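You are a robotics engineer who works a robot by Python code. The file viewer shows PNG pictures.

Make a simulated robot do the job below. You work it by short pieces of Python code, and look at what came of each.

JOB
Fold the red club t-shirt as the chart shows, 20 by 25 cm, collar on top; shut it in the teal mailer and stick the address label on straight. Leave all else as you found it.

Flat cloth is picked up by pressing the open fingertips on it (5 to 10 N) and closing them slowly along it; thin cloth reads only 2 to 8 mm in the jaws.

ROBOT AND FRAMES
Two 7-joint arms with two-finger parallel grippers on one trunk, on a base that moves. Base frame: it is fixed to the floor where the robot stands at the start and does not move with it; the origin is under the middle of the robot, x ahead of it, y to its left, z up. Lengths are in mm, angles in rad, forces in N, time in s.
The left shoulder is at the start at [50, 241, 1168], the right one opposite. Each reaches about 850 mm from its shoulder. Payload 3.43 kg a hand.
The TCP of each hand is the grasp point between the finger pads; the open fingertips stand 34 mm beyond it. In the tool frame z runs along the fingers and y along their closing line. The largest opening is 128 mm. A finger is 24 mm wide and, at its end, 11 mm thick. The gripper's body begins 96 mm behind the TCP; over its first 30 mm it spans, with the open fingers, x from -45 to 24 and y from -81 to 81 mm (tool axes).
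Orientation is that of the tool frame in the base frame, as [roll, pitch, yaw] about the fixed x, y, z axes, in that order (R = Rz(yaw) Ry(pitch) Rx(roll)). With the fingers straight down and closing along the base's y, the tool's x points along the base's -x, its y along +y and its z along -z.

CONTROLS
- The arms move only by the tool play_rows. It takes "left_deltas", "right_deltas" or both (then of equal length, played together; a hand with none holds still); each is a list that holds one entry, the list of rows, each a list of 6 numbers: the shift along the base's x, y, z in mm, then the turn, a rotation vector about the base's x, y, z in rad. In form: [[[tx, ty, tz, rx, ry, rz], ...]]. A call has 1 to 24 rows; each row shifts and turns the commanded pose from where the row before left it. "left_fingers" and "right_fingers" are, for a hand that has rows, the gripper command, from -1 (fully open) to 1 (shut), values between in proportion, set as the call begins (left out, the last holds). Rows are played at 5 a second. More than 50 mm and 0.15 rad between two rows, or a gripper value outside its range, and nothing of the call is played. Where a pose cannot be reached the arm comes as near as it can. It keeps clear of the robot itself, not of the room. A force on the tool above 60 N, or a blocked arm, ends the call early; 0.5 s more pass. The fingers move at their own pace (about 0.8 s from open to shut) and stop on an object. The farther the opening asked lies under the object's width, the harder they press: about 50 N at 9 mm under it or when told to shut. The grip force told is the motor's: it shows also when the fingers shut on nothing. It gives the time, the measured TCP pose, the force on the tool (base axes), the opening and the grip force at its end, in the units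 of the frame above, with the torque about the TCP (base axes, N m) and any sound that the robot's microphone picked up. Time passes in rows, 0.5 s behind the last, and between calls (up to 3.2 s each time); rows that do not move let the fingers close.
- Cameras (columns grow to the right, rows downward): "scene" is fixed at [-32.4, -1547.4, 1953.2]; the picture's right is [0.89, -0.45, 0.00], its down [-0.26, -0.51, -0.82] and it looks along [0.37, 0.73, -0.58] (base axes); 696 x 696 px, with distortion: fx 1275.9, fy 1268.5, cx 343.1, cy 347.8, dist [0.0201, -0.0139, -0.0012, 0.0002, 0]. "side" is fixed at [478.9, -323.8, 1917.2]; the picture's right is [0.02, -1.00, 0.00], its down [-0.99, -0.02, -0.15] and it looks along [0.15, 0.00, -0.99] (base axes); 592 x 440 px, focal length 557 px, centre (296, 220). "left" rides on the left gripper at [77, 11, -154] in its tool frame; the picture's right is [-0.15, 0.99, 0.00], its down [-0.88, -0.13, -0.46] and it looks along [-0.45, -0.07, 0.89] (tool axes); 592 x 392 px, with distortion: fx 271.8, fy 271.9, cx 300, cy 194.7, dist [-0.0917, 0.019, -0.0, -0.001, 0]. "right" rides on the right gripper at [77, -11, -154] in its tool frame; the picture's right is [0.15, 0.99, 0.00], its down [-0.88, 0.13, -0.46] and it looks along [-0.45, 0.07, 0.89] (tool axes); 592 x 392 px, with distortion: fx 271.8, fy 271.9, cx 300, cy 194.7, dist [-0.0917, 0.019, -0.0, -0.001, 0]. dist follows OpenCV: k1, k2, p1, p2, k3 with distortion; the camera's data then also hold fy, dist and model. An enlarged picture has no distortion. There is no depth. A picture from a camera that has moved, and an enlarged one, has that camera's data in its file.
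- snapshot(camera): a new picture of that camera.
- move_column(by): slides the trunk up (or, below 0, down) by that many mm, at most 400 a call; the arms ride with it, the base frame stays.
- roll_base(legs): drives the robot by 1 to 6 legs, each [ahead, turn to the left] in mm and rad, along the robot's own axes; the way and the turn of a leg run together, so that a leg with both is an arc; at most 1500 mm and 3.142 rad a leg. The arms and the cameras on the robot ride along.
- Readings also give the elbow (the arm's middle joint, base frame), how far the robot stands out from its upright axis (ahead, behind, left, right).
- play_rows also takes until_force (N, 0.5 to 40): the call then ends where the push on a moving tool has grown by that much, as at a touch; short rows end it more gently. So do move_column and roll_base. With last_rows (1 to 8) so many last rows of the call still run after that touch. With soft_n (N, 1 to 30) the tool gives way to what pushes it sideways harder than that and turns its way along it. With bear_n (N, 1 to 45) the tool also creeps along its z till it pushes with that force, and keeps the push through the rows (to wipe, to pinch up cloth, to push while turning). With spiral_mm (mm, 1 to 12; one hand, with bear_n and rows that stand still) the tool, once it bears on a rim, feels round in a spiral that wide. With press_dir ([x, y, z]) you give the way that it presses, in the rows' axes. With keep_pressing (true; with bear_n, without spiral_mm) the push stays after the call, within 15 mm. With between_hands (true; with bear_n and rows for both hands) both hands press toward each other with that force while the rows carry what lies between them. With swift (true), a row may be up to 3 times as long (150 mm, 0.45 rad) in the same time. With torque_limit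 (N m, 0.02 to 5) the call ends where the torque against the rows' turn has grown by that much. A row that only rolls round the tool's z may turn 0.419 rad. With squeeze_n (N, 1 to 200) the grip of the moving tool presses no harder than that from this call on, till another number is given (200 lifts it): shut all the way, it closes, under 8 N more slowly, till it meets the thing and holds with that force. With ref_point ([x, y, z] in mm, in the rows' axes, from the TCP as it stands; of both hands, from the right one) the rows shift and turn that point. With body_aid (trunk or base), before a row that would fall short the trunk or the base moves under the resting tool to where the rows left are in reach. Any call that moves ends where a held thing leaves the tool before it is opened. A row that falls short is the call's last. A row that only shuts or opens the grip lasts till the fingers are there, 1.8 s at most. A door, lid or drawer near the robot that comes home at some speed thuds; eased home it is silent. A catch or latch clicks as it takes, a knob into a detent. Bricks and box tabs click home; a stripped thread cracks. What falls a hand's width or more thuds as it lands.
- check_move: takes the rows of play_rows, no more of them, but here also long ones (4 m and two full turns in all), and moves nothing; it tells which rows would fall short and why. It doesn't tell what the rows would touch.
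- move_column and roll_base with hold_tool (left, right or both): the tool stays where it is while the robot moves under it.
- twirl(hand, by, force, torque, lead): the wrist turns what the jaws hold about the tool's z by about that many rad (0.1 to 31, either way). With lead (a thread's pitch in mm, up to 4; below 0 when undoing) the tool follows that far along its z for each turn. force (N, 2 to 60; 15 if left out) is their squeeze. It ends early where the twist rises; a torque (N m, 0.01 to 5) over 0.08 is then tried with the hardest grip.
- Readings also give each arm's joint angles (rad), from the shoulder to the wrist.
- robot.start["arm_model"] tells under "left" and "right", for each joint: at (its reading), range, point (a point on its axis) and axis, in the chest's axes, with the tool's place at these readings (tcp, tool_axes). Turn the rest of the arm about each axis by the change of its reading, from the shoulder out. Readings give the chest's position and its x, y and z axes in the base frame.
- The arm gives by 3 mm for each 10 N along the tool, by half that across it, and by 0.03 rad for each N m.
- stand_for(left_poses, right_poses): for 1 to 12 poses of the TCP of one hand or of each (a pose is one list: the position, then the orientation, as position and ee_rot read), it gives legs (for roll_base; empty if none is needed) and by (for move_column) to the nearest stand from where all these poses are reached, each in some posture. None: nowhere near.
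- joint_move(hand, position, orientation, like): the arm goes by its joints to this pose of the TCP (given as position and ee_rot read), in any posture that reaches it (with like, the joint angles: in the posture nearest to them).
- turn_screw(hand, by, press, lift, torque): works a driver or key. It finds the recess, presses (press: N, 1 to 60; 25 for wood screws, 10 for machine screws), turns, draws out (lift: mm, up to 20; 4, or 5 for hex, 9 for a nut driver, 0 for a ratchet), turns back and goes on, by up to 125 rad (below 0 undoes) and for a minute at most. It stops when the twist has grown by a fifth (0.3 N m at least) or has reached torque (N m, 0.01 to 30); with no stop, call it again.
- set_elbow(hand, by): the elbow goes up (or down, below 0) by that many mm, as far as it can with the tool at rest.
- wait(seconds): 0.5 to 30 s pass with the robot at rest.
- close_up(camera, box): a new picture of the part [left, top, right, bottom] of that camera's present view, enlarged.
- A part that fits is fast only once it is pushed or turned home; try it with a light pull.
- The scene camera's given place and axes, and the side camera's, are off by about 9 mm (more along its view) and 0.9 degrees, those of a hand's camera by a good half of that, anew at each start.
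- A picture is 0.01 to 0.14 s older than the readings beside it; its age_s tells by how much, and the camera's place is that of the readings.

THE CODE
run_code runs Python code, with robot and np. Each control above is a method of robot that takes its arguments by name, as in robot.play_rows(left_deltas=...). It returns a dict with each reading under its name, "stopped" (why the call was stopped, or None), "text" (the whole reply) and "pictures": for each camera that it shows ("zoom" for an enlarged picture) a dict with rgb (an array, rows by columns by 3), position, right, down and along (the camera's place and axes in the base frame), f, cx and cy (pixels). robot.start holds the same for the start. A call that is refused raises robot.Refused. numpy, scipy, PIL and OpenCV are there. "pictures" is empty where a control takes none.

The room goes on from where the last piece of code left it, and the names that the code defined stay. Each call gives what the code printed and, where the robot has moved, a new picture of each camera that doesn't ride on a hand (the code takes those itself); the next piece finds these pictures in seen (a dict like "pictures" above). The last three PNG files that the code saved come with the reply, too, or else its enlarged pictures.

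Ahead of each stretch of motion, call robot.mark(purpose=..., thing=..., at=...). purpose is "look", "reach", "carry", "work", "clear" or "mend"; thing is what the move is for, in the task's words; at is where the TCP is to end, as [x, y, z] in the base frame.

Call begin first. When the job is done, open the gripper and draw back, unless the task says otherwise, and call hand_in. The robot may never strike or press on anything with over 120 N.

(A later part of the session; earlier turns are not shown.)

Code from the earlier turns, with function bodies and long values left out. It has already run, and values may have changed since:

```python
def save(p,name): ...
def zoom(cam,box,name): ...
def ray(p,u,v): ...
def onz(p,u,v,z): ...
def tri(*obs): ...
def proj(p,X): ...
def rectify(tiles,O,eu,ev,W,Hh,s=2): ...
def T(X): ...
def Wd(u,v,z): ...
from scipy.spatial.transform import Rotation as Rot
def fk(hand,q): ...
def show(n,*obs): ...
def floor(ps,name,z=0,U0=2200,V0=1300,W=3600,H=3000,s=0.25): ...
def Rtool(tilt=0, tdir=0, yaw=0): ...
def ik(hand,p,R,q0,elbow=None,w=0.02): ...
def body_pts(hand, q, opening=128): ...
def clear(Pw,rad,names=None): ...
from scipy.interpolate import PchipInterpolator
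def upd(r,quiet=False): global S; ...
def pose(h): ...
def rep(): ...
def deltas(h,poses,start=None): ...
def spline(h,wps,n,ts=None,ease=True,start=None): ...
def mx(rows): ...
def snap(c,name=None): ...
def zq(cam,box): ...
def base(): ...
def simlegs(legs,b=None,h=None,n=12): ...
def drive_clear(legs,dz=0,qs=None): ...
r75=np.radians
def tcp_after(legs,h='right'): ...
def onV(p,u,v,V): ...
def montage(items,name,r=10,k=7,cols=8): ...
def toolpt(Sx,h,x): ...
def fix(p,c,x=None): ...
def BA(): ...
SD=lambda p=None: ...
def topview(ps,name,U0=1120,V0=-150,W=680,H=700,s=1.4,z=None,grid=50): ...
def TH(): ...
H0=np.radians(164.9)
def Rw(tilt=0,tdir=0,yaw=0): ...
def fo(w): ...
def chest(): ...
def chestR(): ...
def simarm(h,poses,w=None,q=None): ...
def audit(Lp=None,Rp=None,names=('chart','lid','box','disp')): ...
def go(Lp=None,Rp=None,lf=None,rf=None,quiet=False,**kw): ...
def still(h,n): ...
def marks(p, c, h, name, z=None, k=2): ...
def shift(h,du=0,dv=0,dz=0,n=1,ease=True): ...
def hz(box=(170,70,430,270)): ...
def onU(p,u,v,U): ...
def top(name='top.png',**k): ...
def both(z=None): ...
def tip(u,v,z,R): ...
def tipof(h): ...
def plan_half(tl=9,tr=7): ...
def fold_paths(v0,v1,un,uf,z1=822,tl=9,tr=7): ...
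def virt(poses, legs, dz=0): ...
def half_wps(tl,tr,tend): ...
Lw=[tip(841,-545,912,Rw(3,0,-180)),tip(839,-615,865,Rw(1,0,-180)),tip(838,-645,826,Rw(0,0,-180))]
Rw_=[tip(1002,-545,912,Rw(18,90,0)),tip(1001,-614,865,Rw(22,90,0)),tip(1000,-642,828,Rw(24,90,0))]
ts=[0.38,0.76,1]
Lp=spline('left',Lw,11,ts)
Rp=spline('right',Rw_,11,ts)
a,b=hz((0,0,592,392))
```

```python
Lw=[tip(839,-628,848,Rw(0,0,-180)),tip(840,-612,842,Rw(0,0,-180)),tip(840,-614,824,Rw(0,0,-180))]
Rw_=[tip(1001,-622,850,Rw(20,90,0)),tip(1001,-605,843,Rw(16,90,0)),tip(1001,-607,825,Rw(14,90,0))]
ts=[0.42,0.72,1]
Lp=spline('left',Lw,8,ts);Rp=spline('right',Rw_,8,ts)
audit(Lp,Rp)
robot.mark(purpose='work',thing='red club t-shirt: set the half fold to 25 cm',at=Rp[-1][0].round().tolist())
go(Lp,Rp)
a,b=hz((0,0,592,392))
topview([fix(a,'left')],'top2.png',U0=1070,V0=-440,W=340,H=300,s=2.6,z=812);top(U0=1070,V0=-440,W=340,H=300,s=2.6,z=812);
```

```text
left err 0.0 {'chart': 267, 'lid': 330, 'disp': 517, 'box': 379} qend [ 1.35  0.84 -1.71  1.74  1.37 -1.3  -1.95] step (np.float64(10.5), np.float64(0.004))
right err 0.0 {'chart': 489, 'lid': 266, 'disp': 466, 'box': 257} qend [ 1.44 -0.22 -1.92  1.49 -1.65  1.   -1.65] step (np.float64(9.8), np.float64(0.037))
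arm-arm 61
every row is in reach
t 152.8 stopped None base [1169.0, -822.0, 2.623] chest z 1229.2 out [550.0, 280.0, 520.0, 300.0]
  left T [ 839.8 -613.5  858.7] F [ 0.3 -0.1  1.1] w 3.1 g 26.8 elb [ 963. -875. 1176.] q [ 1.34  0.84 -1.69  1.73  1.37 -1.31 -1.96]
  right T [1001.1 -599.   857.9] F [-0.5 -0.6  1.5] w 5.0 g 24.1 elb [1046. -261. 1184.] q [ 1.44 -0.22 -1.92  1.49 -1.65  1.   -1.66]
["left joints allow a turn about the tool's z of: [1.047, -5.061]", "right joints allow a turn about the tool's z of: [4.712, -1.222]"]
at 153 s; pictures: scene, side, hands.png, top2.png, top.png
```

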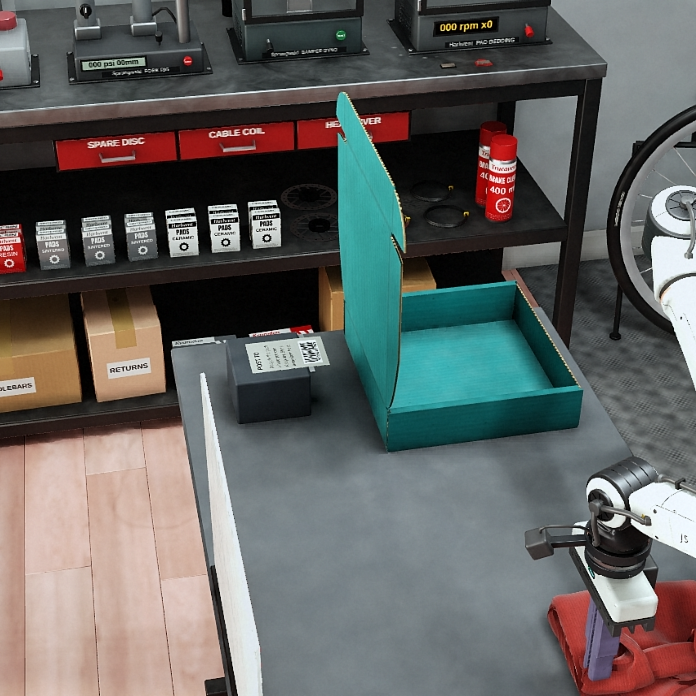

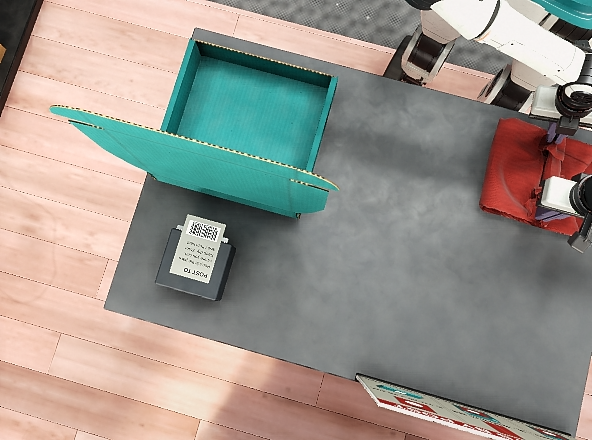

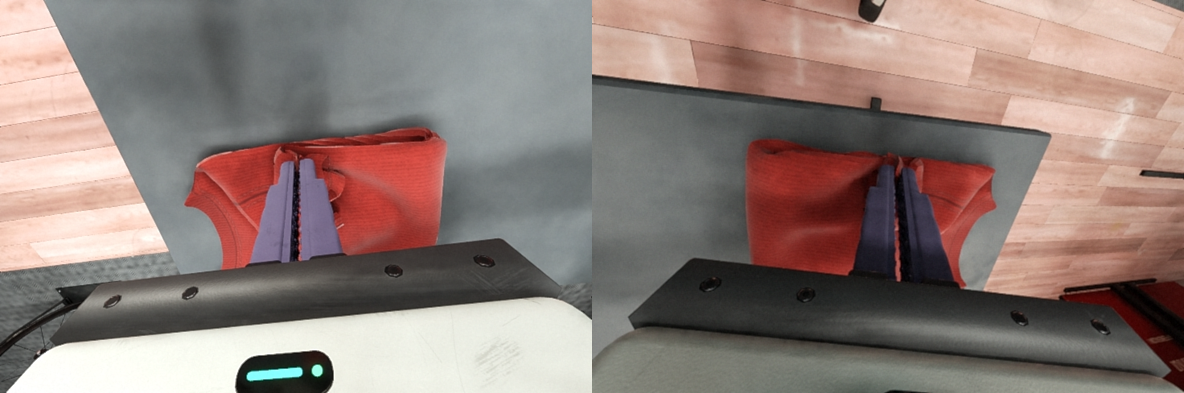

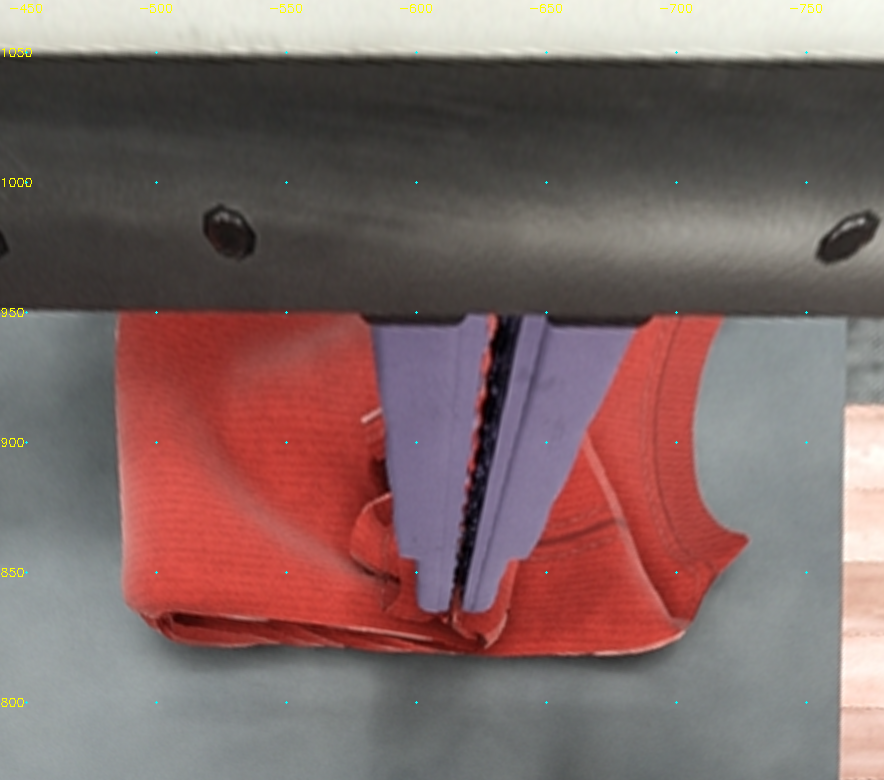

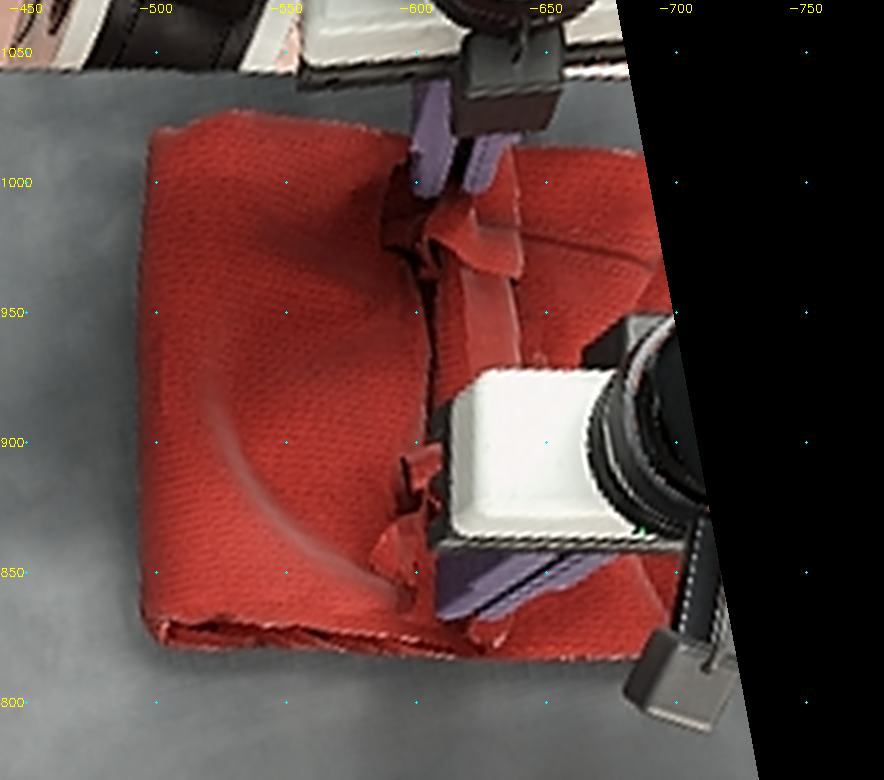

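```python
Lw=[tip(840,-600,880,Rw(1,0,-180)),tip(842,-530,940,Rw(3,0,-180)),tip(844,-455,940,Rw(5,0,-180)),tip(843,-480,915,Rw(4,0,-180)),tip(841,-550,890,Rw(2,0,-180)),tip(839,-602,855,Rw(1,0,-180)),tip(839,-620,826,Rw(0,0,-180))]
Rw_=[tip(1001,-596,880,Rw(15,90,0)),tip(1003,-528,940,Rw(13,90,0)),tip(1005,-452,940,Rw(10,90,0)),tip(1004,-477,915,Rw(11,90,0)),tip(1002,-546,890,Rw(14,90,0)),tip(1001,-597,855,Rw(16,90,0)),tip(1001,-614,827,Rw(16,90,0))]
ts=[0.13,0.3,0.46,0.58,0.74,0.89,1]
Lp=spline('left',Lw,24,ts,ease=False);Rp=spline('right',Rw_,24,ts,ease=False)
audit(Lp,Rp)
robot.mark(purpose='mend',thing='red club t-shirt: remake the half fold at 25 cm',at=Rp[-1][0].round().tolist())
go(Lp,Rp)
a,b=hz((0,0,592,392))
topview([fix(a,'left')],'top2.png',U0=1070,V0=-440,W=340,H=300,s=2.6,z=812);top(U0=1070,V0=-440,W=340,H=300,s=2.6,z=812);
```

```text
left err 0.0 {'chart': 267, 'lid': 200, 'disp': 423, 'box': 284} qend [ 1.35  0.86 -1.7   1.75  1.37 -1.3  -1.96] step (np.float64(25.8), np.float64(0.009))
right err 0.0 {'chart': 489, 'lid': 264, 'disp': 470, 'box': 260} qend [ 1.42 -0.2  -1.9   1.5  -1.68  0.99 -1.66] step (np.float64(25.5), np.float64(0.014))
arm-arm 43
every row is in reach
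t 158.3 stopped None base [1169.0, -822.0, 2.623] chest z 1222.7 out [550.0, 280.0, 530.0, 300.0]
  left T [ 839.2 -620.4  859.5] F [2.  0.2 0.8] w 3.1 g 26.3 elb [ 965. -881. 1174.] q [ 1.35  0.86 -1.69  1.76  1.37 -1.32 -1.97]
  right T [1001.7 -604.2  859.9] F [-1.3  0.7  1. ] w 5.0 g 24.6 elb [1045. -255. 1175.] q [ 1.43 -0.2  -1.89  1.51 -1.67  1.   -1.65]
["left joints allow a turn about the tool's z of: [1.047, -5.061]", "right joints allow a turn about the tool's z of: [5.061, -1.222]"]
at 158 s; pictures: scene, side, hands.png, top2.png, top.png
```

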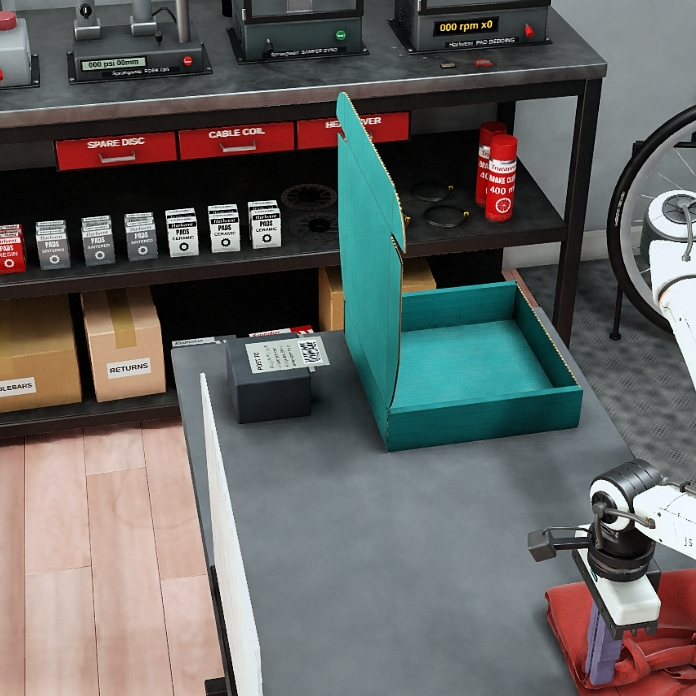

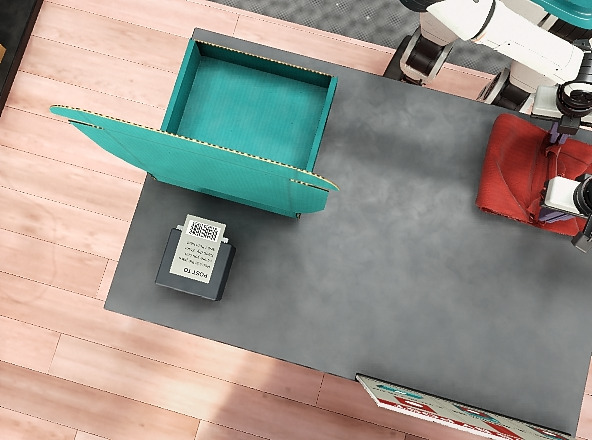

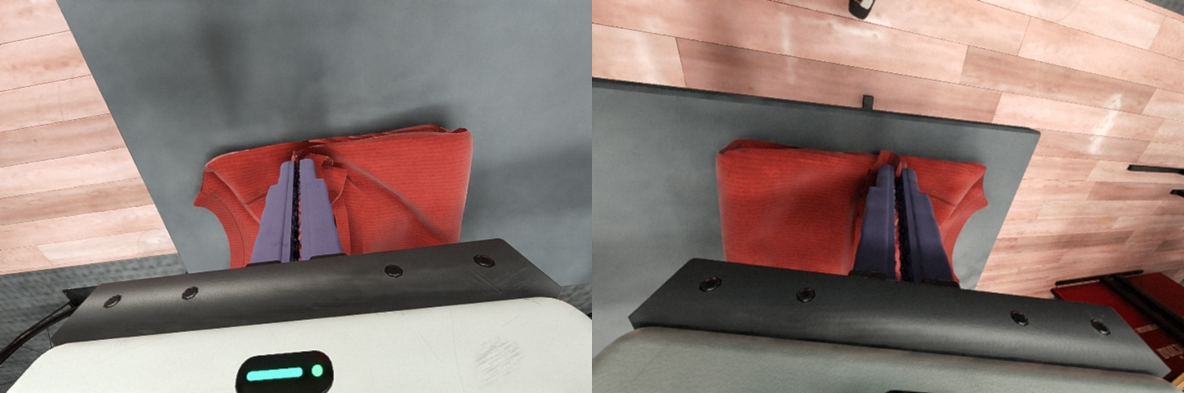

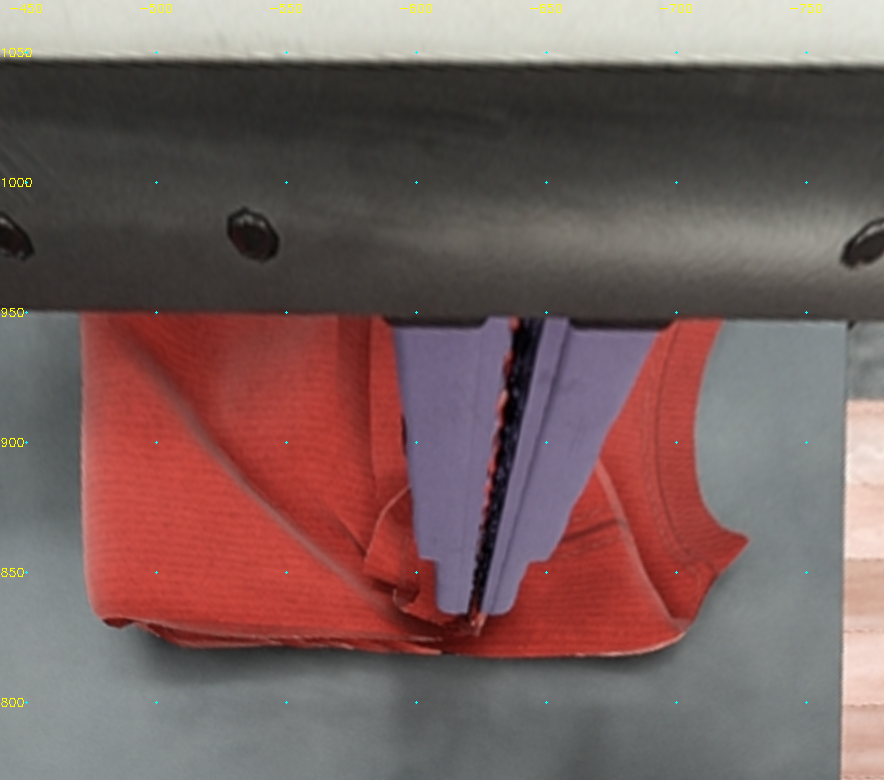

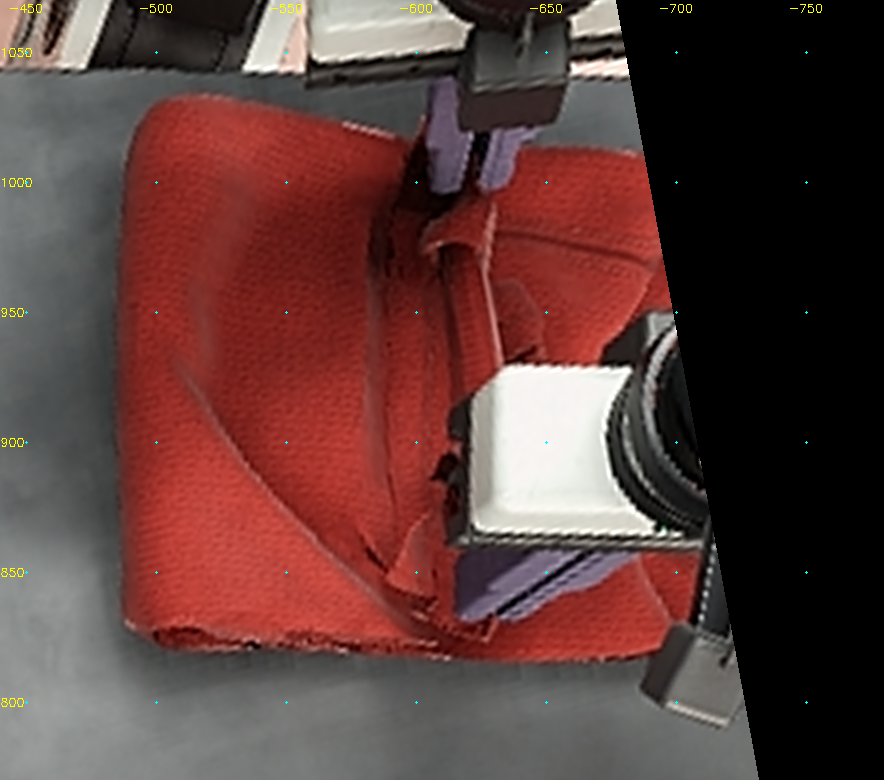

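```python
def Rt2(yaw,fwd=0,side=0):
    # fingers lean 'fwd' deg away from the robot and 'side' deg to its left
    t=np.hypot(fwd,side);return Rw(t,np.degrees(np.arctan2(side,fwd)),yaw)
Lw=[tip(839,-622,832,Rt2(-180)),tip(836,-615,880,Rt2(-180,-2,1)),tip(832,-560,895,Rt2(-180,-4,4)),tip(841,-500,862,Rt2(-180,-4,7))]
Rw_=[tip(1001,-615,833,Rt2(-4,0,15)),tip(1006,-595,882,Rt2(-36,0,12)),tip(1012,-520,895,Rt2(-120,2,8)),tip(1008,-500,862,Rt2(-180,3,7))]
ts=[0.08,0.27,0.7,1]
Lp=spline('left',Lw,27,ts,ease=False);Rp=spline('right',Rw_,27,ts,ease=False)
audit(Lp,Rp)
# preview of the later poses at the box stand
def at_stand(poses,U,V,hd):
    b0,h0=base();Rz=Rot.from_euler('z',h0-r75(hd-14.5)).as_matrix();b1=Wd(U,V,0)
    return [(Rz@(p-b1)+b0,Rz@R) for p,R in poses]
for Ub in (1345,1390):
    Lb=at_stand([tip(900,-87,1110,Rt2(-90,20,-3)),tip(740,-87,1030,Rt2(-90,45,-3)),tip(932,-87,865,Rt2(-90,42,-3))],Ub,-4,179.4)
    Rb=at_stand([tip(900,79,1110,Rt2(-90,20,3)),tip(740,79,1030,Rt2(-90,45,3)),tip(932,79,865,Rt2(-90,42,3))],Ub,-4,179.4)
    L2=Lp[2::3]+spline('left',Lb,15,start=Lp[-1]);R2_=Rp[2::3]+spline('right',Rb,15,start=Rp[-1])
    audit(L2,R2_,names=('chart',))
```

```text
left err 0.0 {'chart': 247, 'lid': 207, 'disp': 402, 'box': 265} qend [ 1.44  0.41 -1.67  1.43  1.5  -1.54 -1.85] step (np.float64(12.4), np.float64(0.008))
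right err 0.0 {'chart': 446, 'lid': 264, 'disp': 466, 'box': 264} qend [ 1.52  0.05 -1.83  1.83 -1.74  1.21  1.56] step (np.float64(13.4), np.float64(0.129))
arm-arm 29
every row is in reach
left err 0.0 {'chart': 247} qend [ 1.26  0.54 -1.96  2.33  0.29 -1.6   0.38] step (np.float64(78.5), np.float64(0.219))
right err 0.0 {'chart': 308} qend [ 1.33  0.47 -2.01  2.3  -2.8   1.59  0.46] step (np.float64(77.5), np.float64(0.387))
arm-arm -20
every row is in reach
left err 0.0 {'chart': 215} qend [ 1.27  0.57 -1.88  2.21  0.34 -1.48  0.28] step (np.float64(77.6), np.float64(0.219))
right err 0.0 {'chart': 268} qend [ 1.36  0.49 -1.97  2.19 -2.75  1.46  0.37] step (np.float64(77.7), np.float64(0.387))
arm-arm 3
every row is in reach
at 158 s; pictures: scene, side
```

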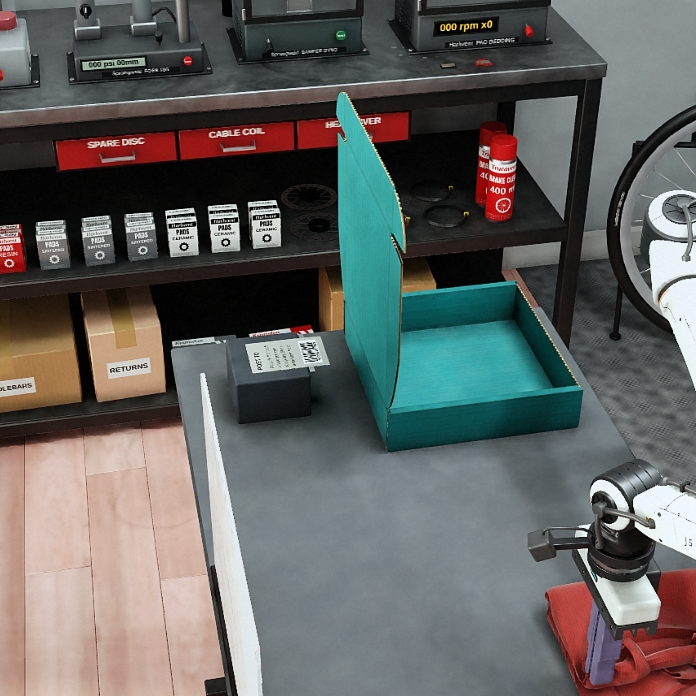

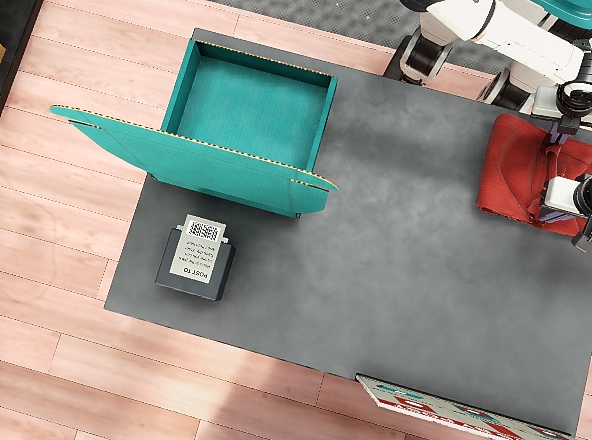

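```python
robot.mark(purpose='reach',thing='folded t-shirt: its fold edge',at=Rp[-1][0].round().tolist())
go(Lp[:7],Rp[:7],lf=fo(22),rf=fo(22),quiet=True)
go(Lp[7:],Rp[7:],lf=fo(52),rf=fo(52))
both(z=812);zoom('scene',[500,500,696,696],'z1.png');
```

```text
t 164.9 stopped None base [1169.0, -822.0, 2.623] chest z 1223.7 out [600.0, 280.0, 410.0, 300.0]
  left T [ 838.5 -494.9  895.6] F [1.3 0.1 0.7] w 52.0 g 0.0 elb [ 919. -743. 1183.] q [ 1.44  0.4  -1.68  1.42  1.51 -1.54 -1.85]
  right T [1009.9 -495.3  895.7] F [0.8 0.  1.1] w 52.0 g 0.0 elb [1053. -177. 1201.] q [ 1.51  0.06 -1.83  1.83 -1.74  1.22  1.56]
["left joints allow a turn about the tool's z of: [1.047, -4.887]", "right joints allow a turn about the tool's z of: [1.92, -4.538]"]
z1.png (696, 696, 3) {'position': array([  -32.4, -1547.4,  1953.2]), 'right': array([ 0.89, -0.45,  0.  ]), 'down': array([-0.26, -0.51, -0.82]), 'along': array([ 0.37,  0.73, -0.58]), 'f': 4507.2, 'cx': -551.3, 'cy': -540.5, 'age_s': 0.025}
at 165 s; pictures: scene, side, left.png, right.png, z1.png
```

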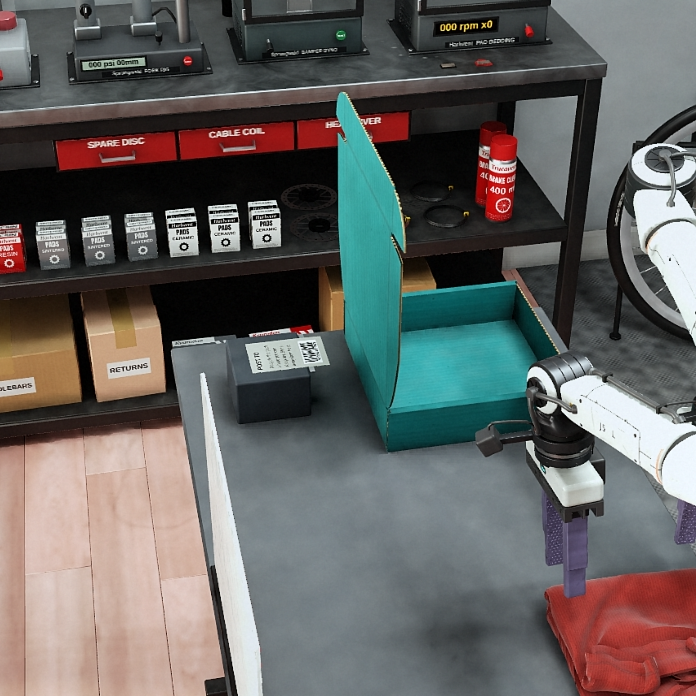

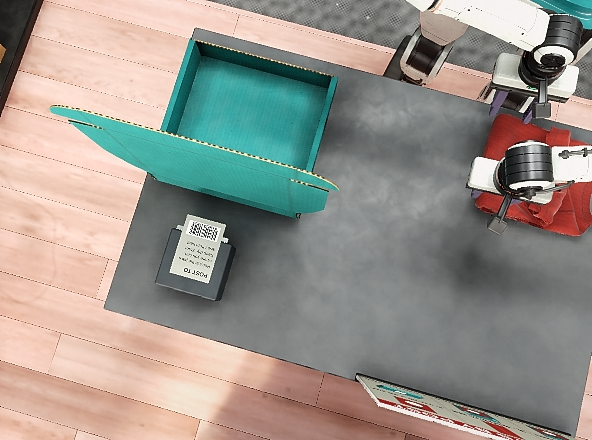

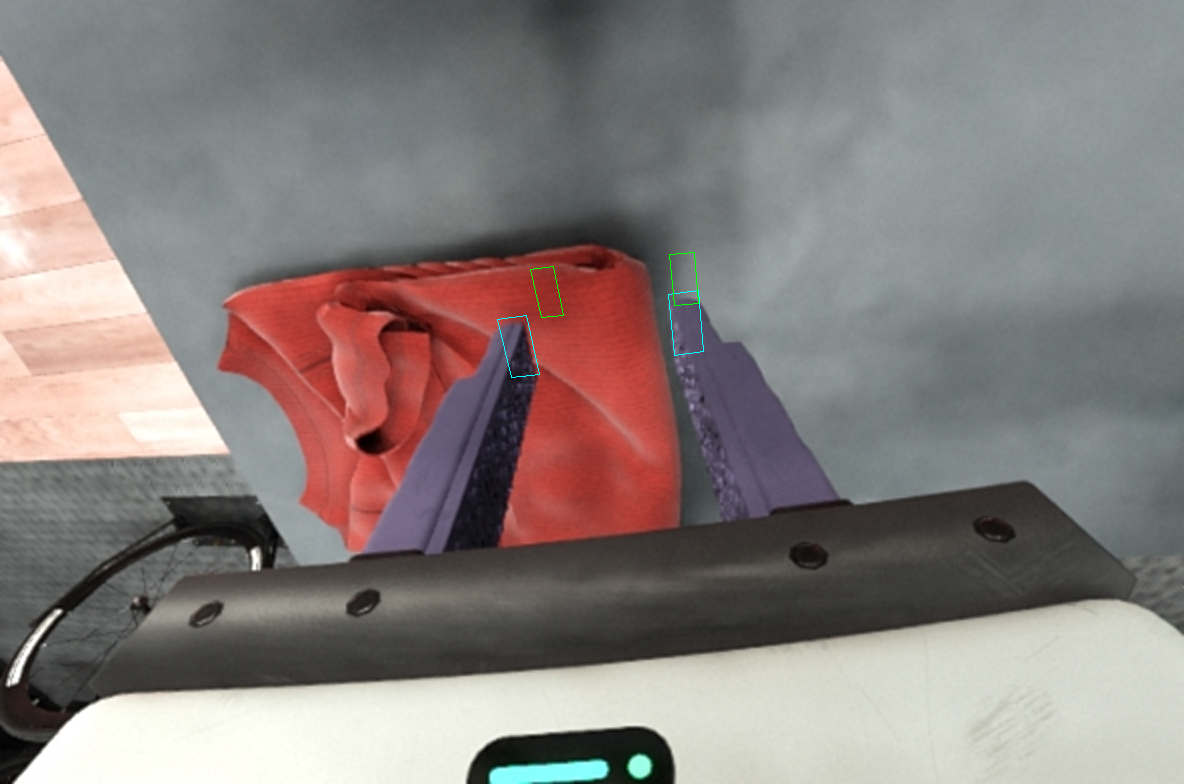

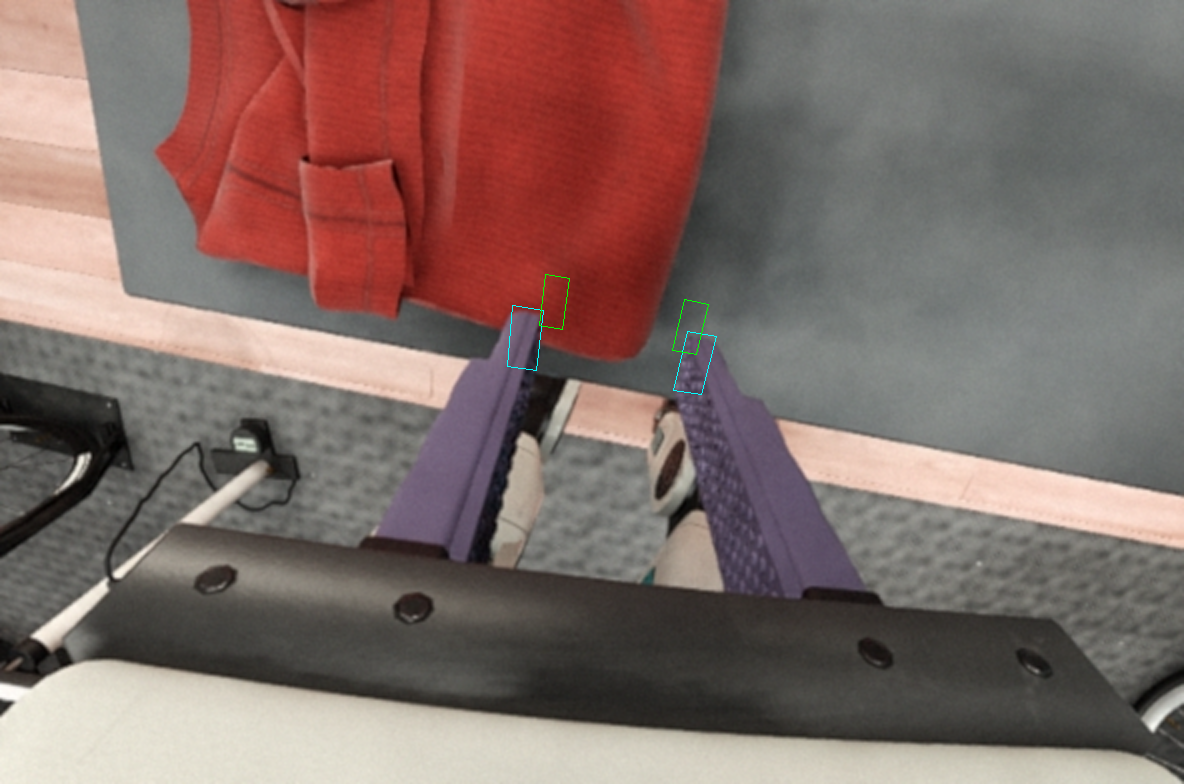

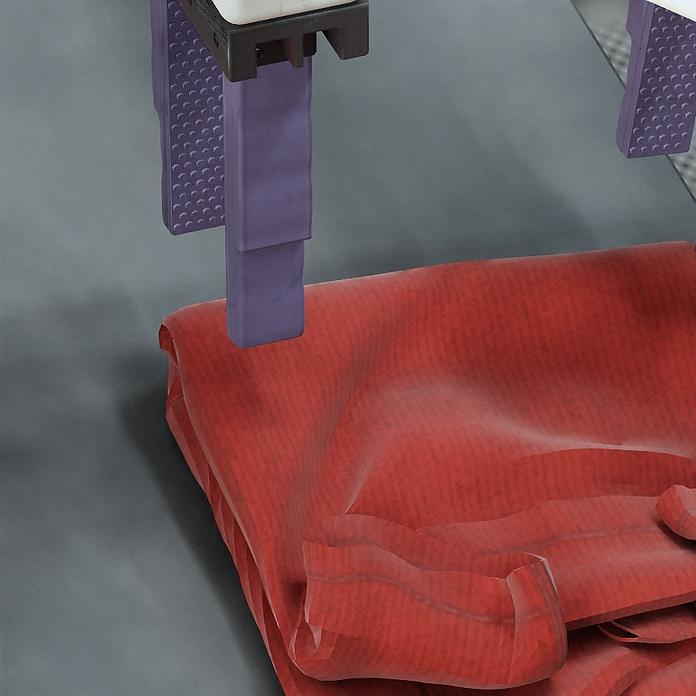

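```python
robot.mark(purpose='reach',thing='folded t-shirt: pinch its fold edge',at=Wd(1008,-500,842).round().tolist())
go(shift('left',5,-4,-44,5),shift('right',0,-5,-44,5),quiet=True)
go(still('left',7),still('right',7),bear_n=8,keep_pressing=True)
print(tipof('left'),tipof('right'))
hz();zoom('scene',[500,500,696,696],'z1.png');
```

```text
t 168.0 stopped None base [1169.0, -822.0, 2.623] chest z 1223.7 out [590.0, 280.0, 410.0, 300.0]
  left T [ 844.5 -500.4  839. ] F [0.4 0.6 6.5] w 52.0 g 0.1 elb [ 925. -743. 1154.] q [ 1.34  0.39 -1.72  1.39  1.43 -1.45 -1.85]
  right T [1009.2 -501.7  839.7] F [-0.1  0.2  2.8] w 52.0 g 0.0 elb [1054. -190. 1168.] q [ 1.41  0.01 -1.91  1.74 -1.85  1.15  1.55]
["left joints allow a turn about the tool's z of: [1.047, -4.887]", "right joints allow a turn about the tool's z of: [2.094, -4.538]"]
[ 846.71 -504.76  805.35] [1007.36 -505.77  805.99]
z1.png (696, 696, 3) {'position': array([  -32.4, -1547.4,  1953.2]), 'right': array([ 0.89, -0.45,  0.  ]), 'down': array([-0.26, -0.51, -0.82]), 'along': array([ 0.37,  0.73, -0.58]), 'f': 4507.2, 'cx': -551.3, 'cy': -540.5, 'age_s': 0.05}
at 168 s; pictures: scene, side, hands.png, z1.png
```

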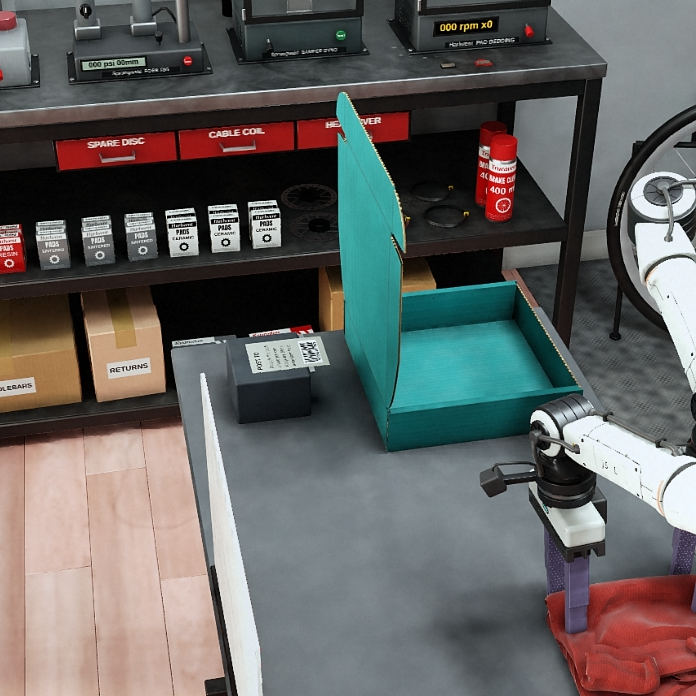

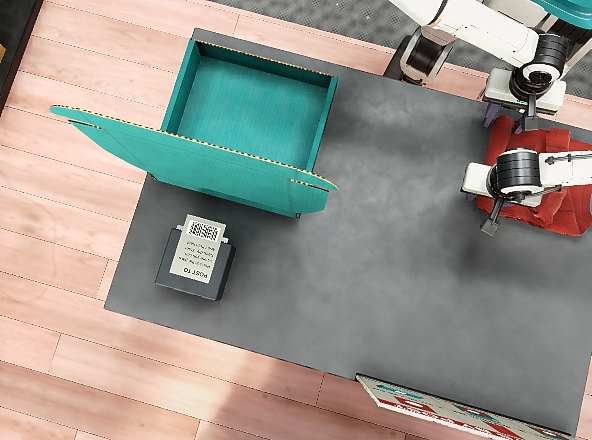

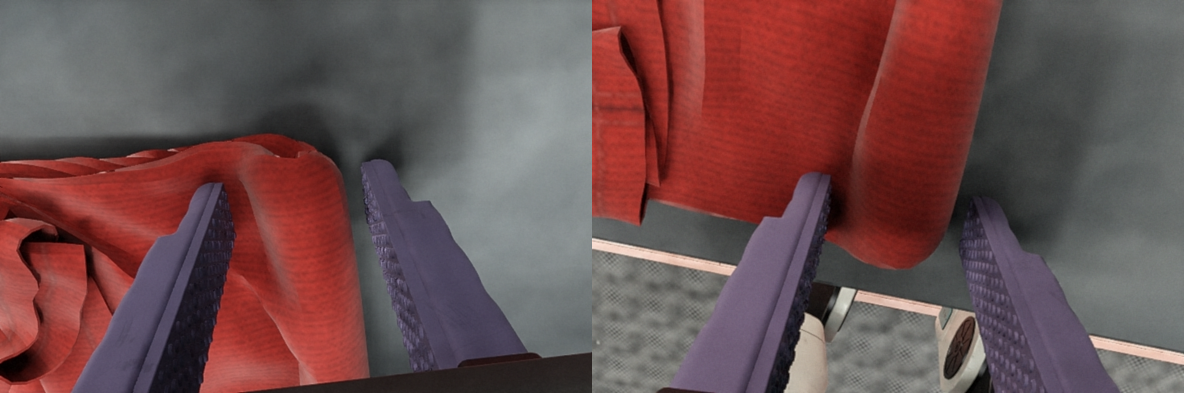

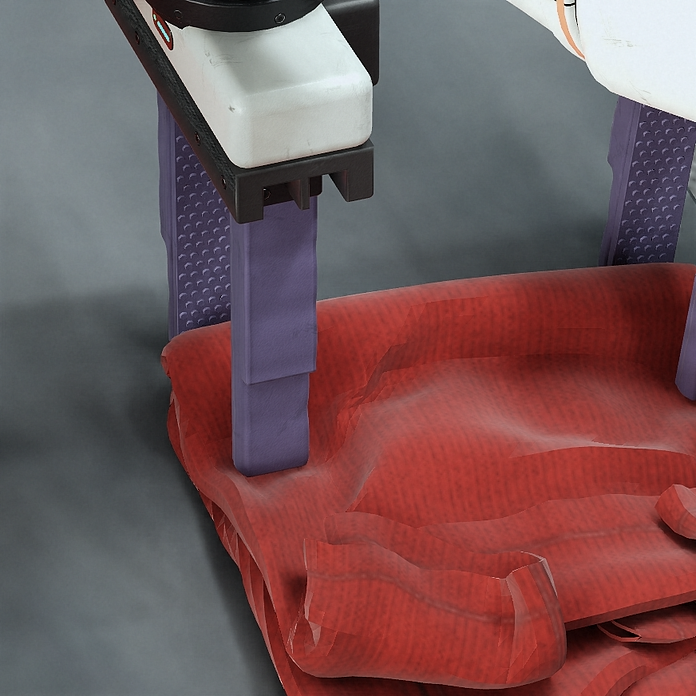

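```python
go(still('left',7),still('right',7),lf=1,rf=1,bear_n=7,squeeze_n=22)
hz();zoom('scene',[500,500,696,696],'z1.png');print(tipof('left'),tipof('right'))
```

```text
t 176.2 stopped None base [1168.9, -822.0, 2.623] chest z 1223.8 out [590.0, 280.0, 410.0, 300.0]
  left T [ 844.7 -500.5  842.1] F [ 1.3 -1.6  6.9] w 9.6 g 20.3 elb [ 925. -743. 1155.] q [ 1.34  0.39 -1.71  1.39  1.43 -1.46 -1.85]
  right T [1009.  -503.3  840.9] F [-0.2 -0.8  6.9] w 7.3 g 30.4 elb [1054. -189. 1167.] q [ 1.41  0.02 -1.91  1.74 -1.86  1.14  1.55]
["left joints allow a turn about the tool's z of: [1.047, -4.887]", "right joints allow a turn about the tool's z of: [2.094, -4.538]"]
z1.png (696, 696, 3) {'position': array([  -32.4, -1547.4,  1953.2]), 'right': array([ 0.89, -0.45,  0.  ]), 'down': array([-0.26, -0.51, -0.82]), 'along': array([ 0.37,  0.73, -0.58]), 'f': 4507.2, 'cx': -551.3, 'cy': -540.5, 'age_s': 0.049}
[ 846.91 -504.97  808.46] [1006.92 -507.55  807.23]
at 177 s; pictures: scene, side, hands.png, z1.png
```

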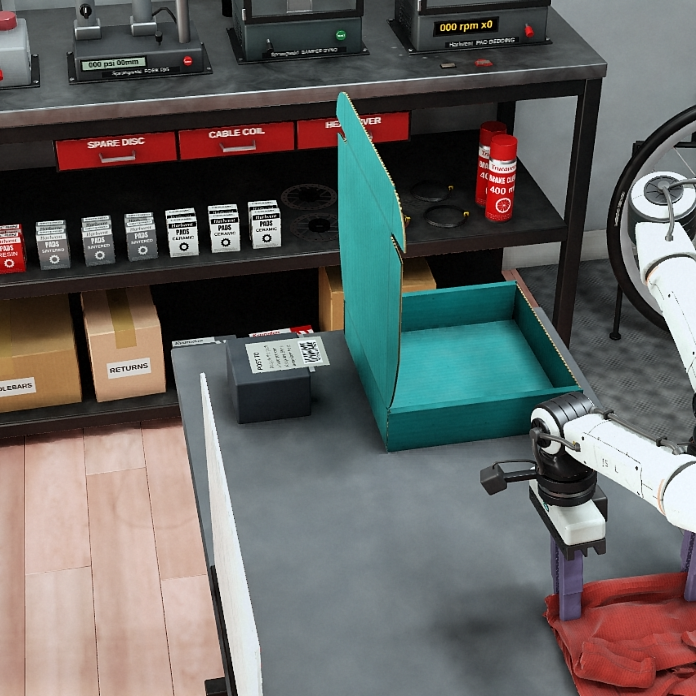

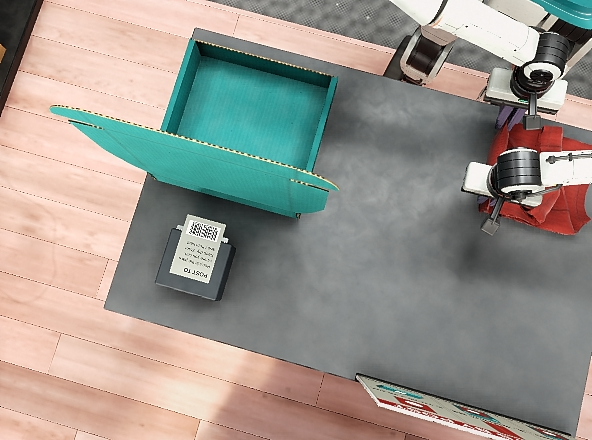

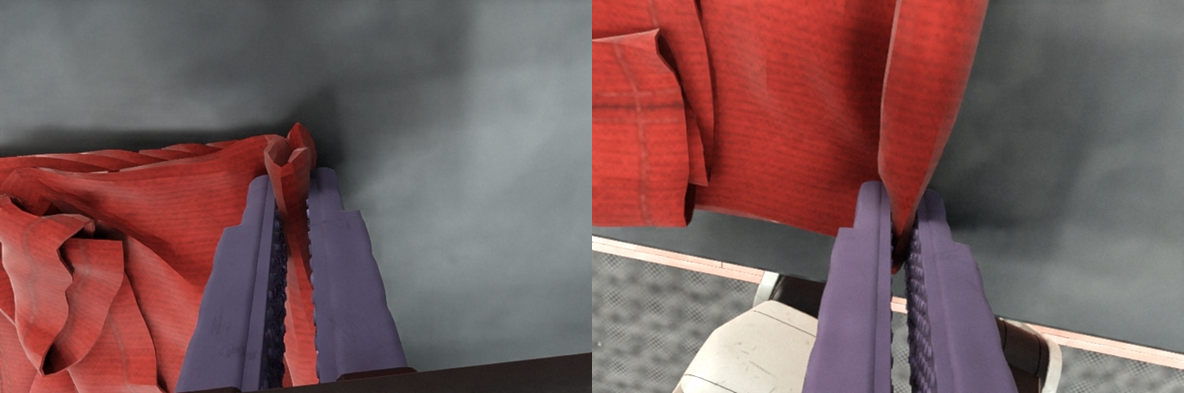

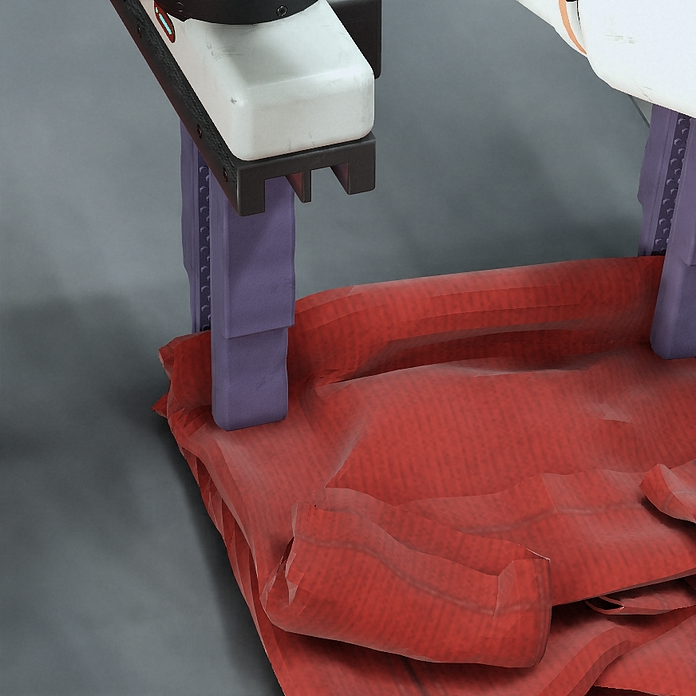

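```python
def pair(c,phi,tilt,d=162,splay=3.5):
    # c: middle of the fingertips (U,V,z); phi: the way the chest faces, deg left of the table's inward normal; tilt toward that way
    a=H0+r75(phi);Rz=Rot.from_euler('z',a).as_matrix();left=Rz[:,1];out=[]
    for s in (1,-1):
        R=Rz@Rot.from_euler('y',-tilt,degrees=True).as_matrix()@Rot.from_euler('x',-s*splay,degrees=True).as_matrix()@Rtool(0,0,-90)
        out.append((Wd(*c)+s*d/2*left-34*R[:,2],R))
    return out
print([np.degrees(Rot.from_matrix(pair((927,-506,808),-90,-7)[i][1]@pose(h)[1].T).magnitude()) for i,h in enumerate(('left','right'))])
def pairpath(keys,n,ts):
    K=np.array(keys,float);ts=np.r_[0,ts];s=np.arange(1,n+1)/n;s=0.6*s+0.4*(0.5-0.5*np.cos(np.pi*s))
    X=PchipInterpolator(ts,K)(np.clip(s,0,1));P=[pair(x[:3],x[3],x[4]) for x in X]
    return [p[0] for p in P],[p[1] for p in P]
b,h=base();cend=T(b+450*np.array([np.cos(h),np.sin(h),0]));phi_end=np.degrees(h-H0)
keys=[(927,-506,808,-90,-7),(927,-455,875,-90,-14),(925,-405,975,-88,-8),(918,-385,1060,-62,4),(cend[0],cend[1],1125,phi_end,22)]
Lp,Rp=pairpath(keys,24,[0.2,0.45,0.68,1])
audit(Lp,Rp)
```

```text
[np.float64(0.5343997987289894), np.float64(0.48118559552471835)]
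left err 0.0 {'chart': 261, 'lid': 130, 'disp': 351, 'box': 212} qend [ 1.85  0.56 -1.36  2.    1.56 -1.68 -0.14] step (np.float64(22.1), np.float64(0.136))
right err 0.0 {'chart': 446, 'lid': 199, 'disp': 432, 'box': 215} qend [ 1.96  0.56 -1.48  1.99 -1.52  1.59 -0.14] step (np.float64(24.2), np.float64(0.136))
arm-arm 24
every row is in reach
at 180 s; pictures: scene, side
```

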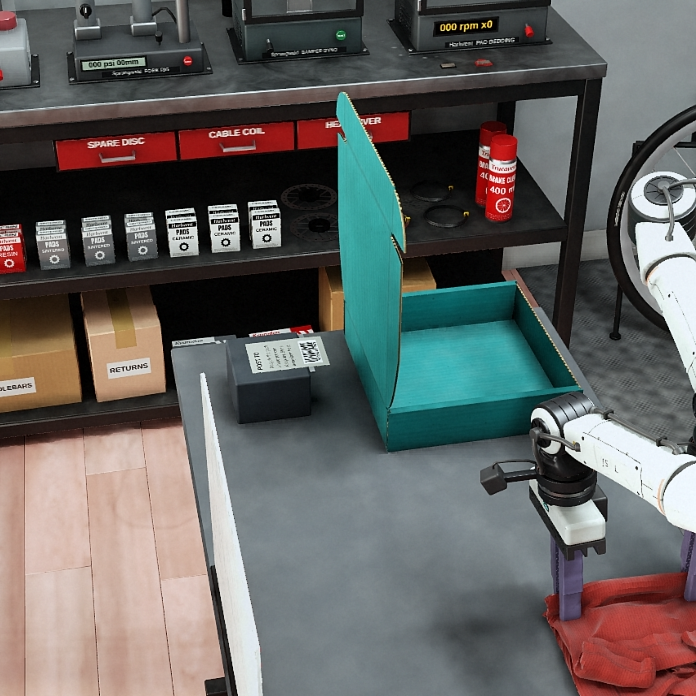

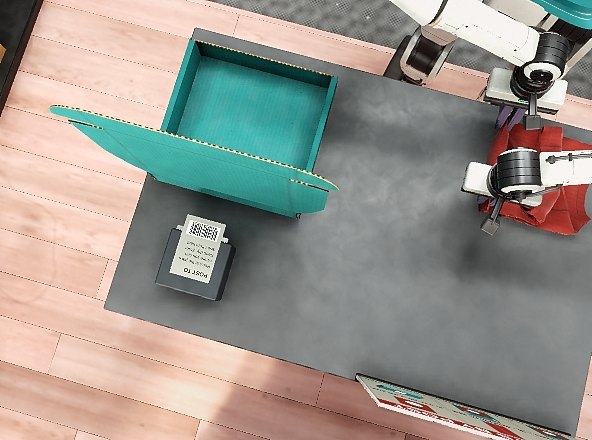

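```python
robot.mark(purpose='carry',thing='folded t-shirt: lift it for the mailer',at=Rp[-1][0].round().tolist())
go(Lp,Rp)
hz((0,0,592,392));zoom('scene',[450,250,696,600],'z1.png');zoom('side',[350,20,592,240],'z2.png');
```

```text
t 185.1 stopped None base [1169.0, -822.0, 2.623] chest z 1222.4 out [460.0, 280.0, 450.0, 450.0]
  left T [ 893.5 -468.6 1153.1] F [1.7 1.1 0.5] w 7.3 g 26.1 elb [ 935. -796. 1300.] q [ 1.84  0.56 -1.36  2.    1.55 -1.68 -0.14]
  right T [ 937.2 -307.1 1153. ] F [ 0.6 -1.9 -0.6] w 7.0 g 28.1 elb [1148.  -47. 1327.] q [ 1.96  0.56 -1.49  2.   -1.53  1.59 -0.13]
["left joints allow a turn about the tool's z of: [2.793, -3.142]", "right joints allow a turn about the tool's z of: [3.142, -2.793]"]
z1.png (696, 696, 3) {'position': array([  -32.4, -1547.4,  1953.2]), 'right': array([ 0.89, -0.45,  0.  ]), 'down': array([-0.26, -0.51, -0.82]), 'along': array([ 0.37,  0.73, -0.58]), 'f': 2523.6, 'cx': -7.4, 'cy': 194.3, 'age_s': 0.023}
z2.png (440, 592, 3) {'position': array([ 478.9, -323.8, 1917.2]), 'right': array([ 0.02, -1.  ,  0.  ]), 'down': array([-0.99, -0.02, -0.15]), 'along': array([ 0.15,  0.  , -0.99]), 'f': 1114.6, 'cx': 0.0, 'cy': 400.0, 'age_s': 0.032}
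at 186 s; pictures: scene, side, hands.png, z1.png, z2.png
```

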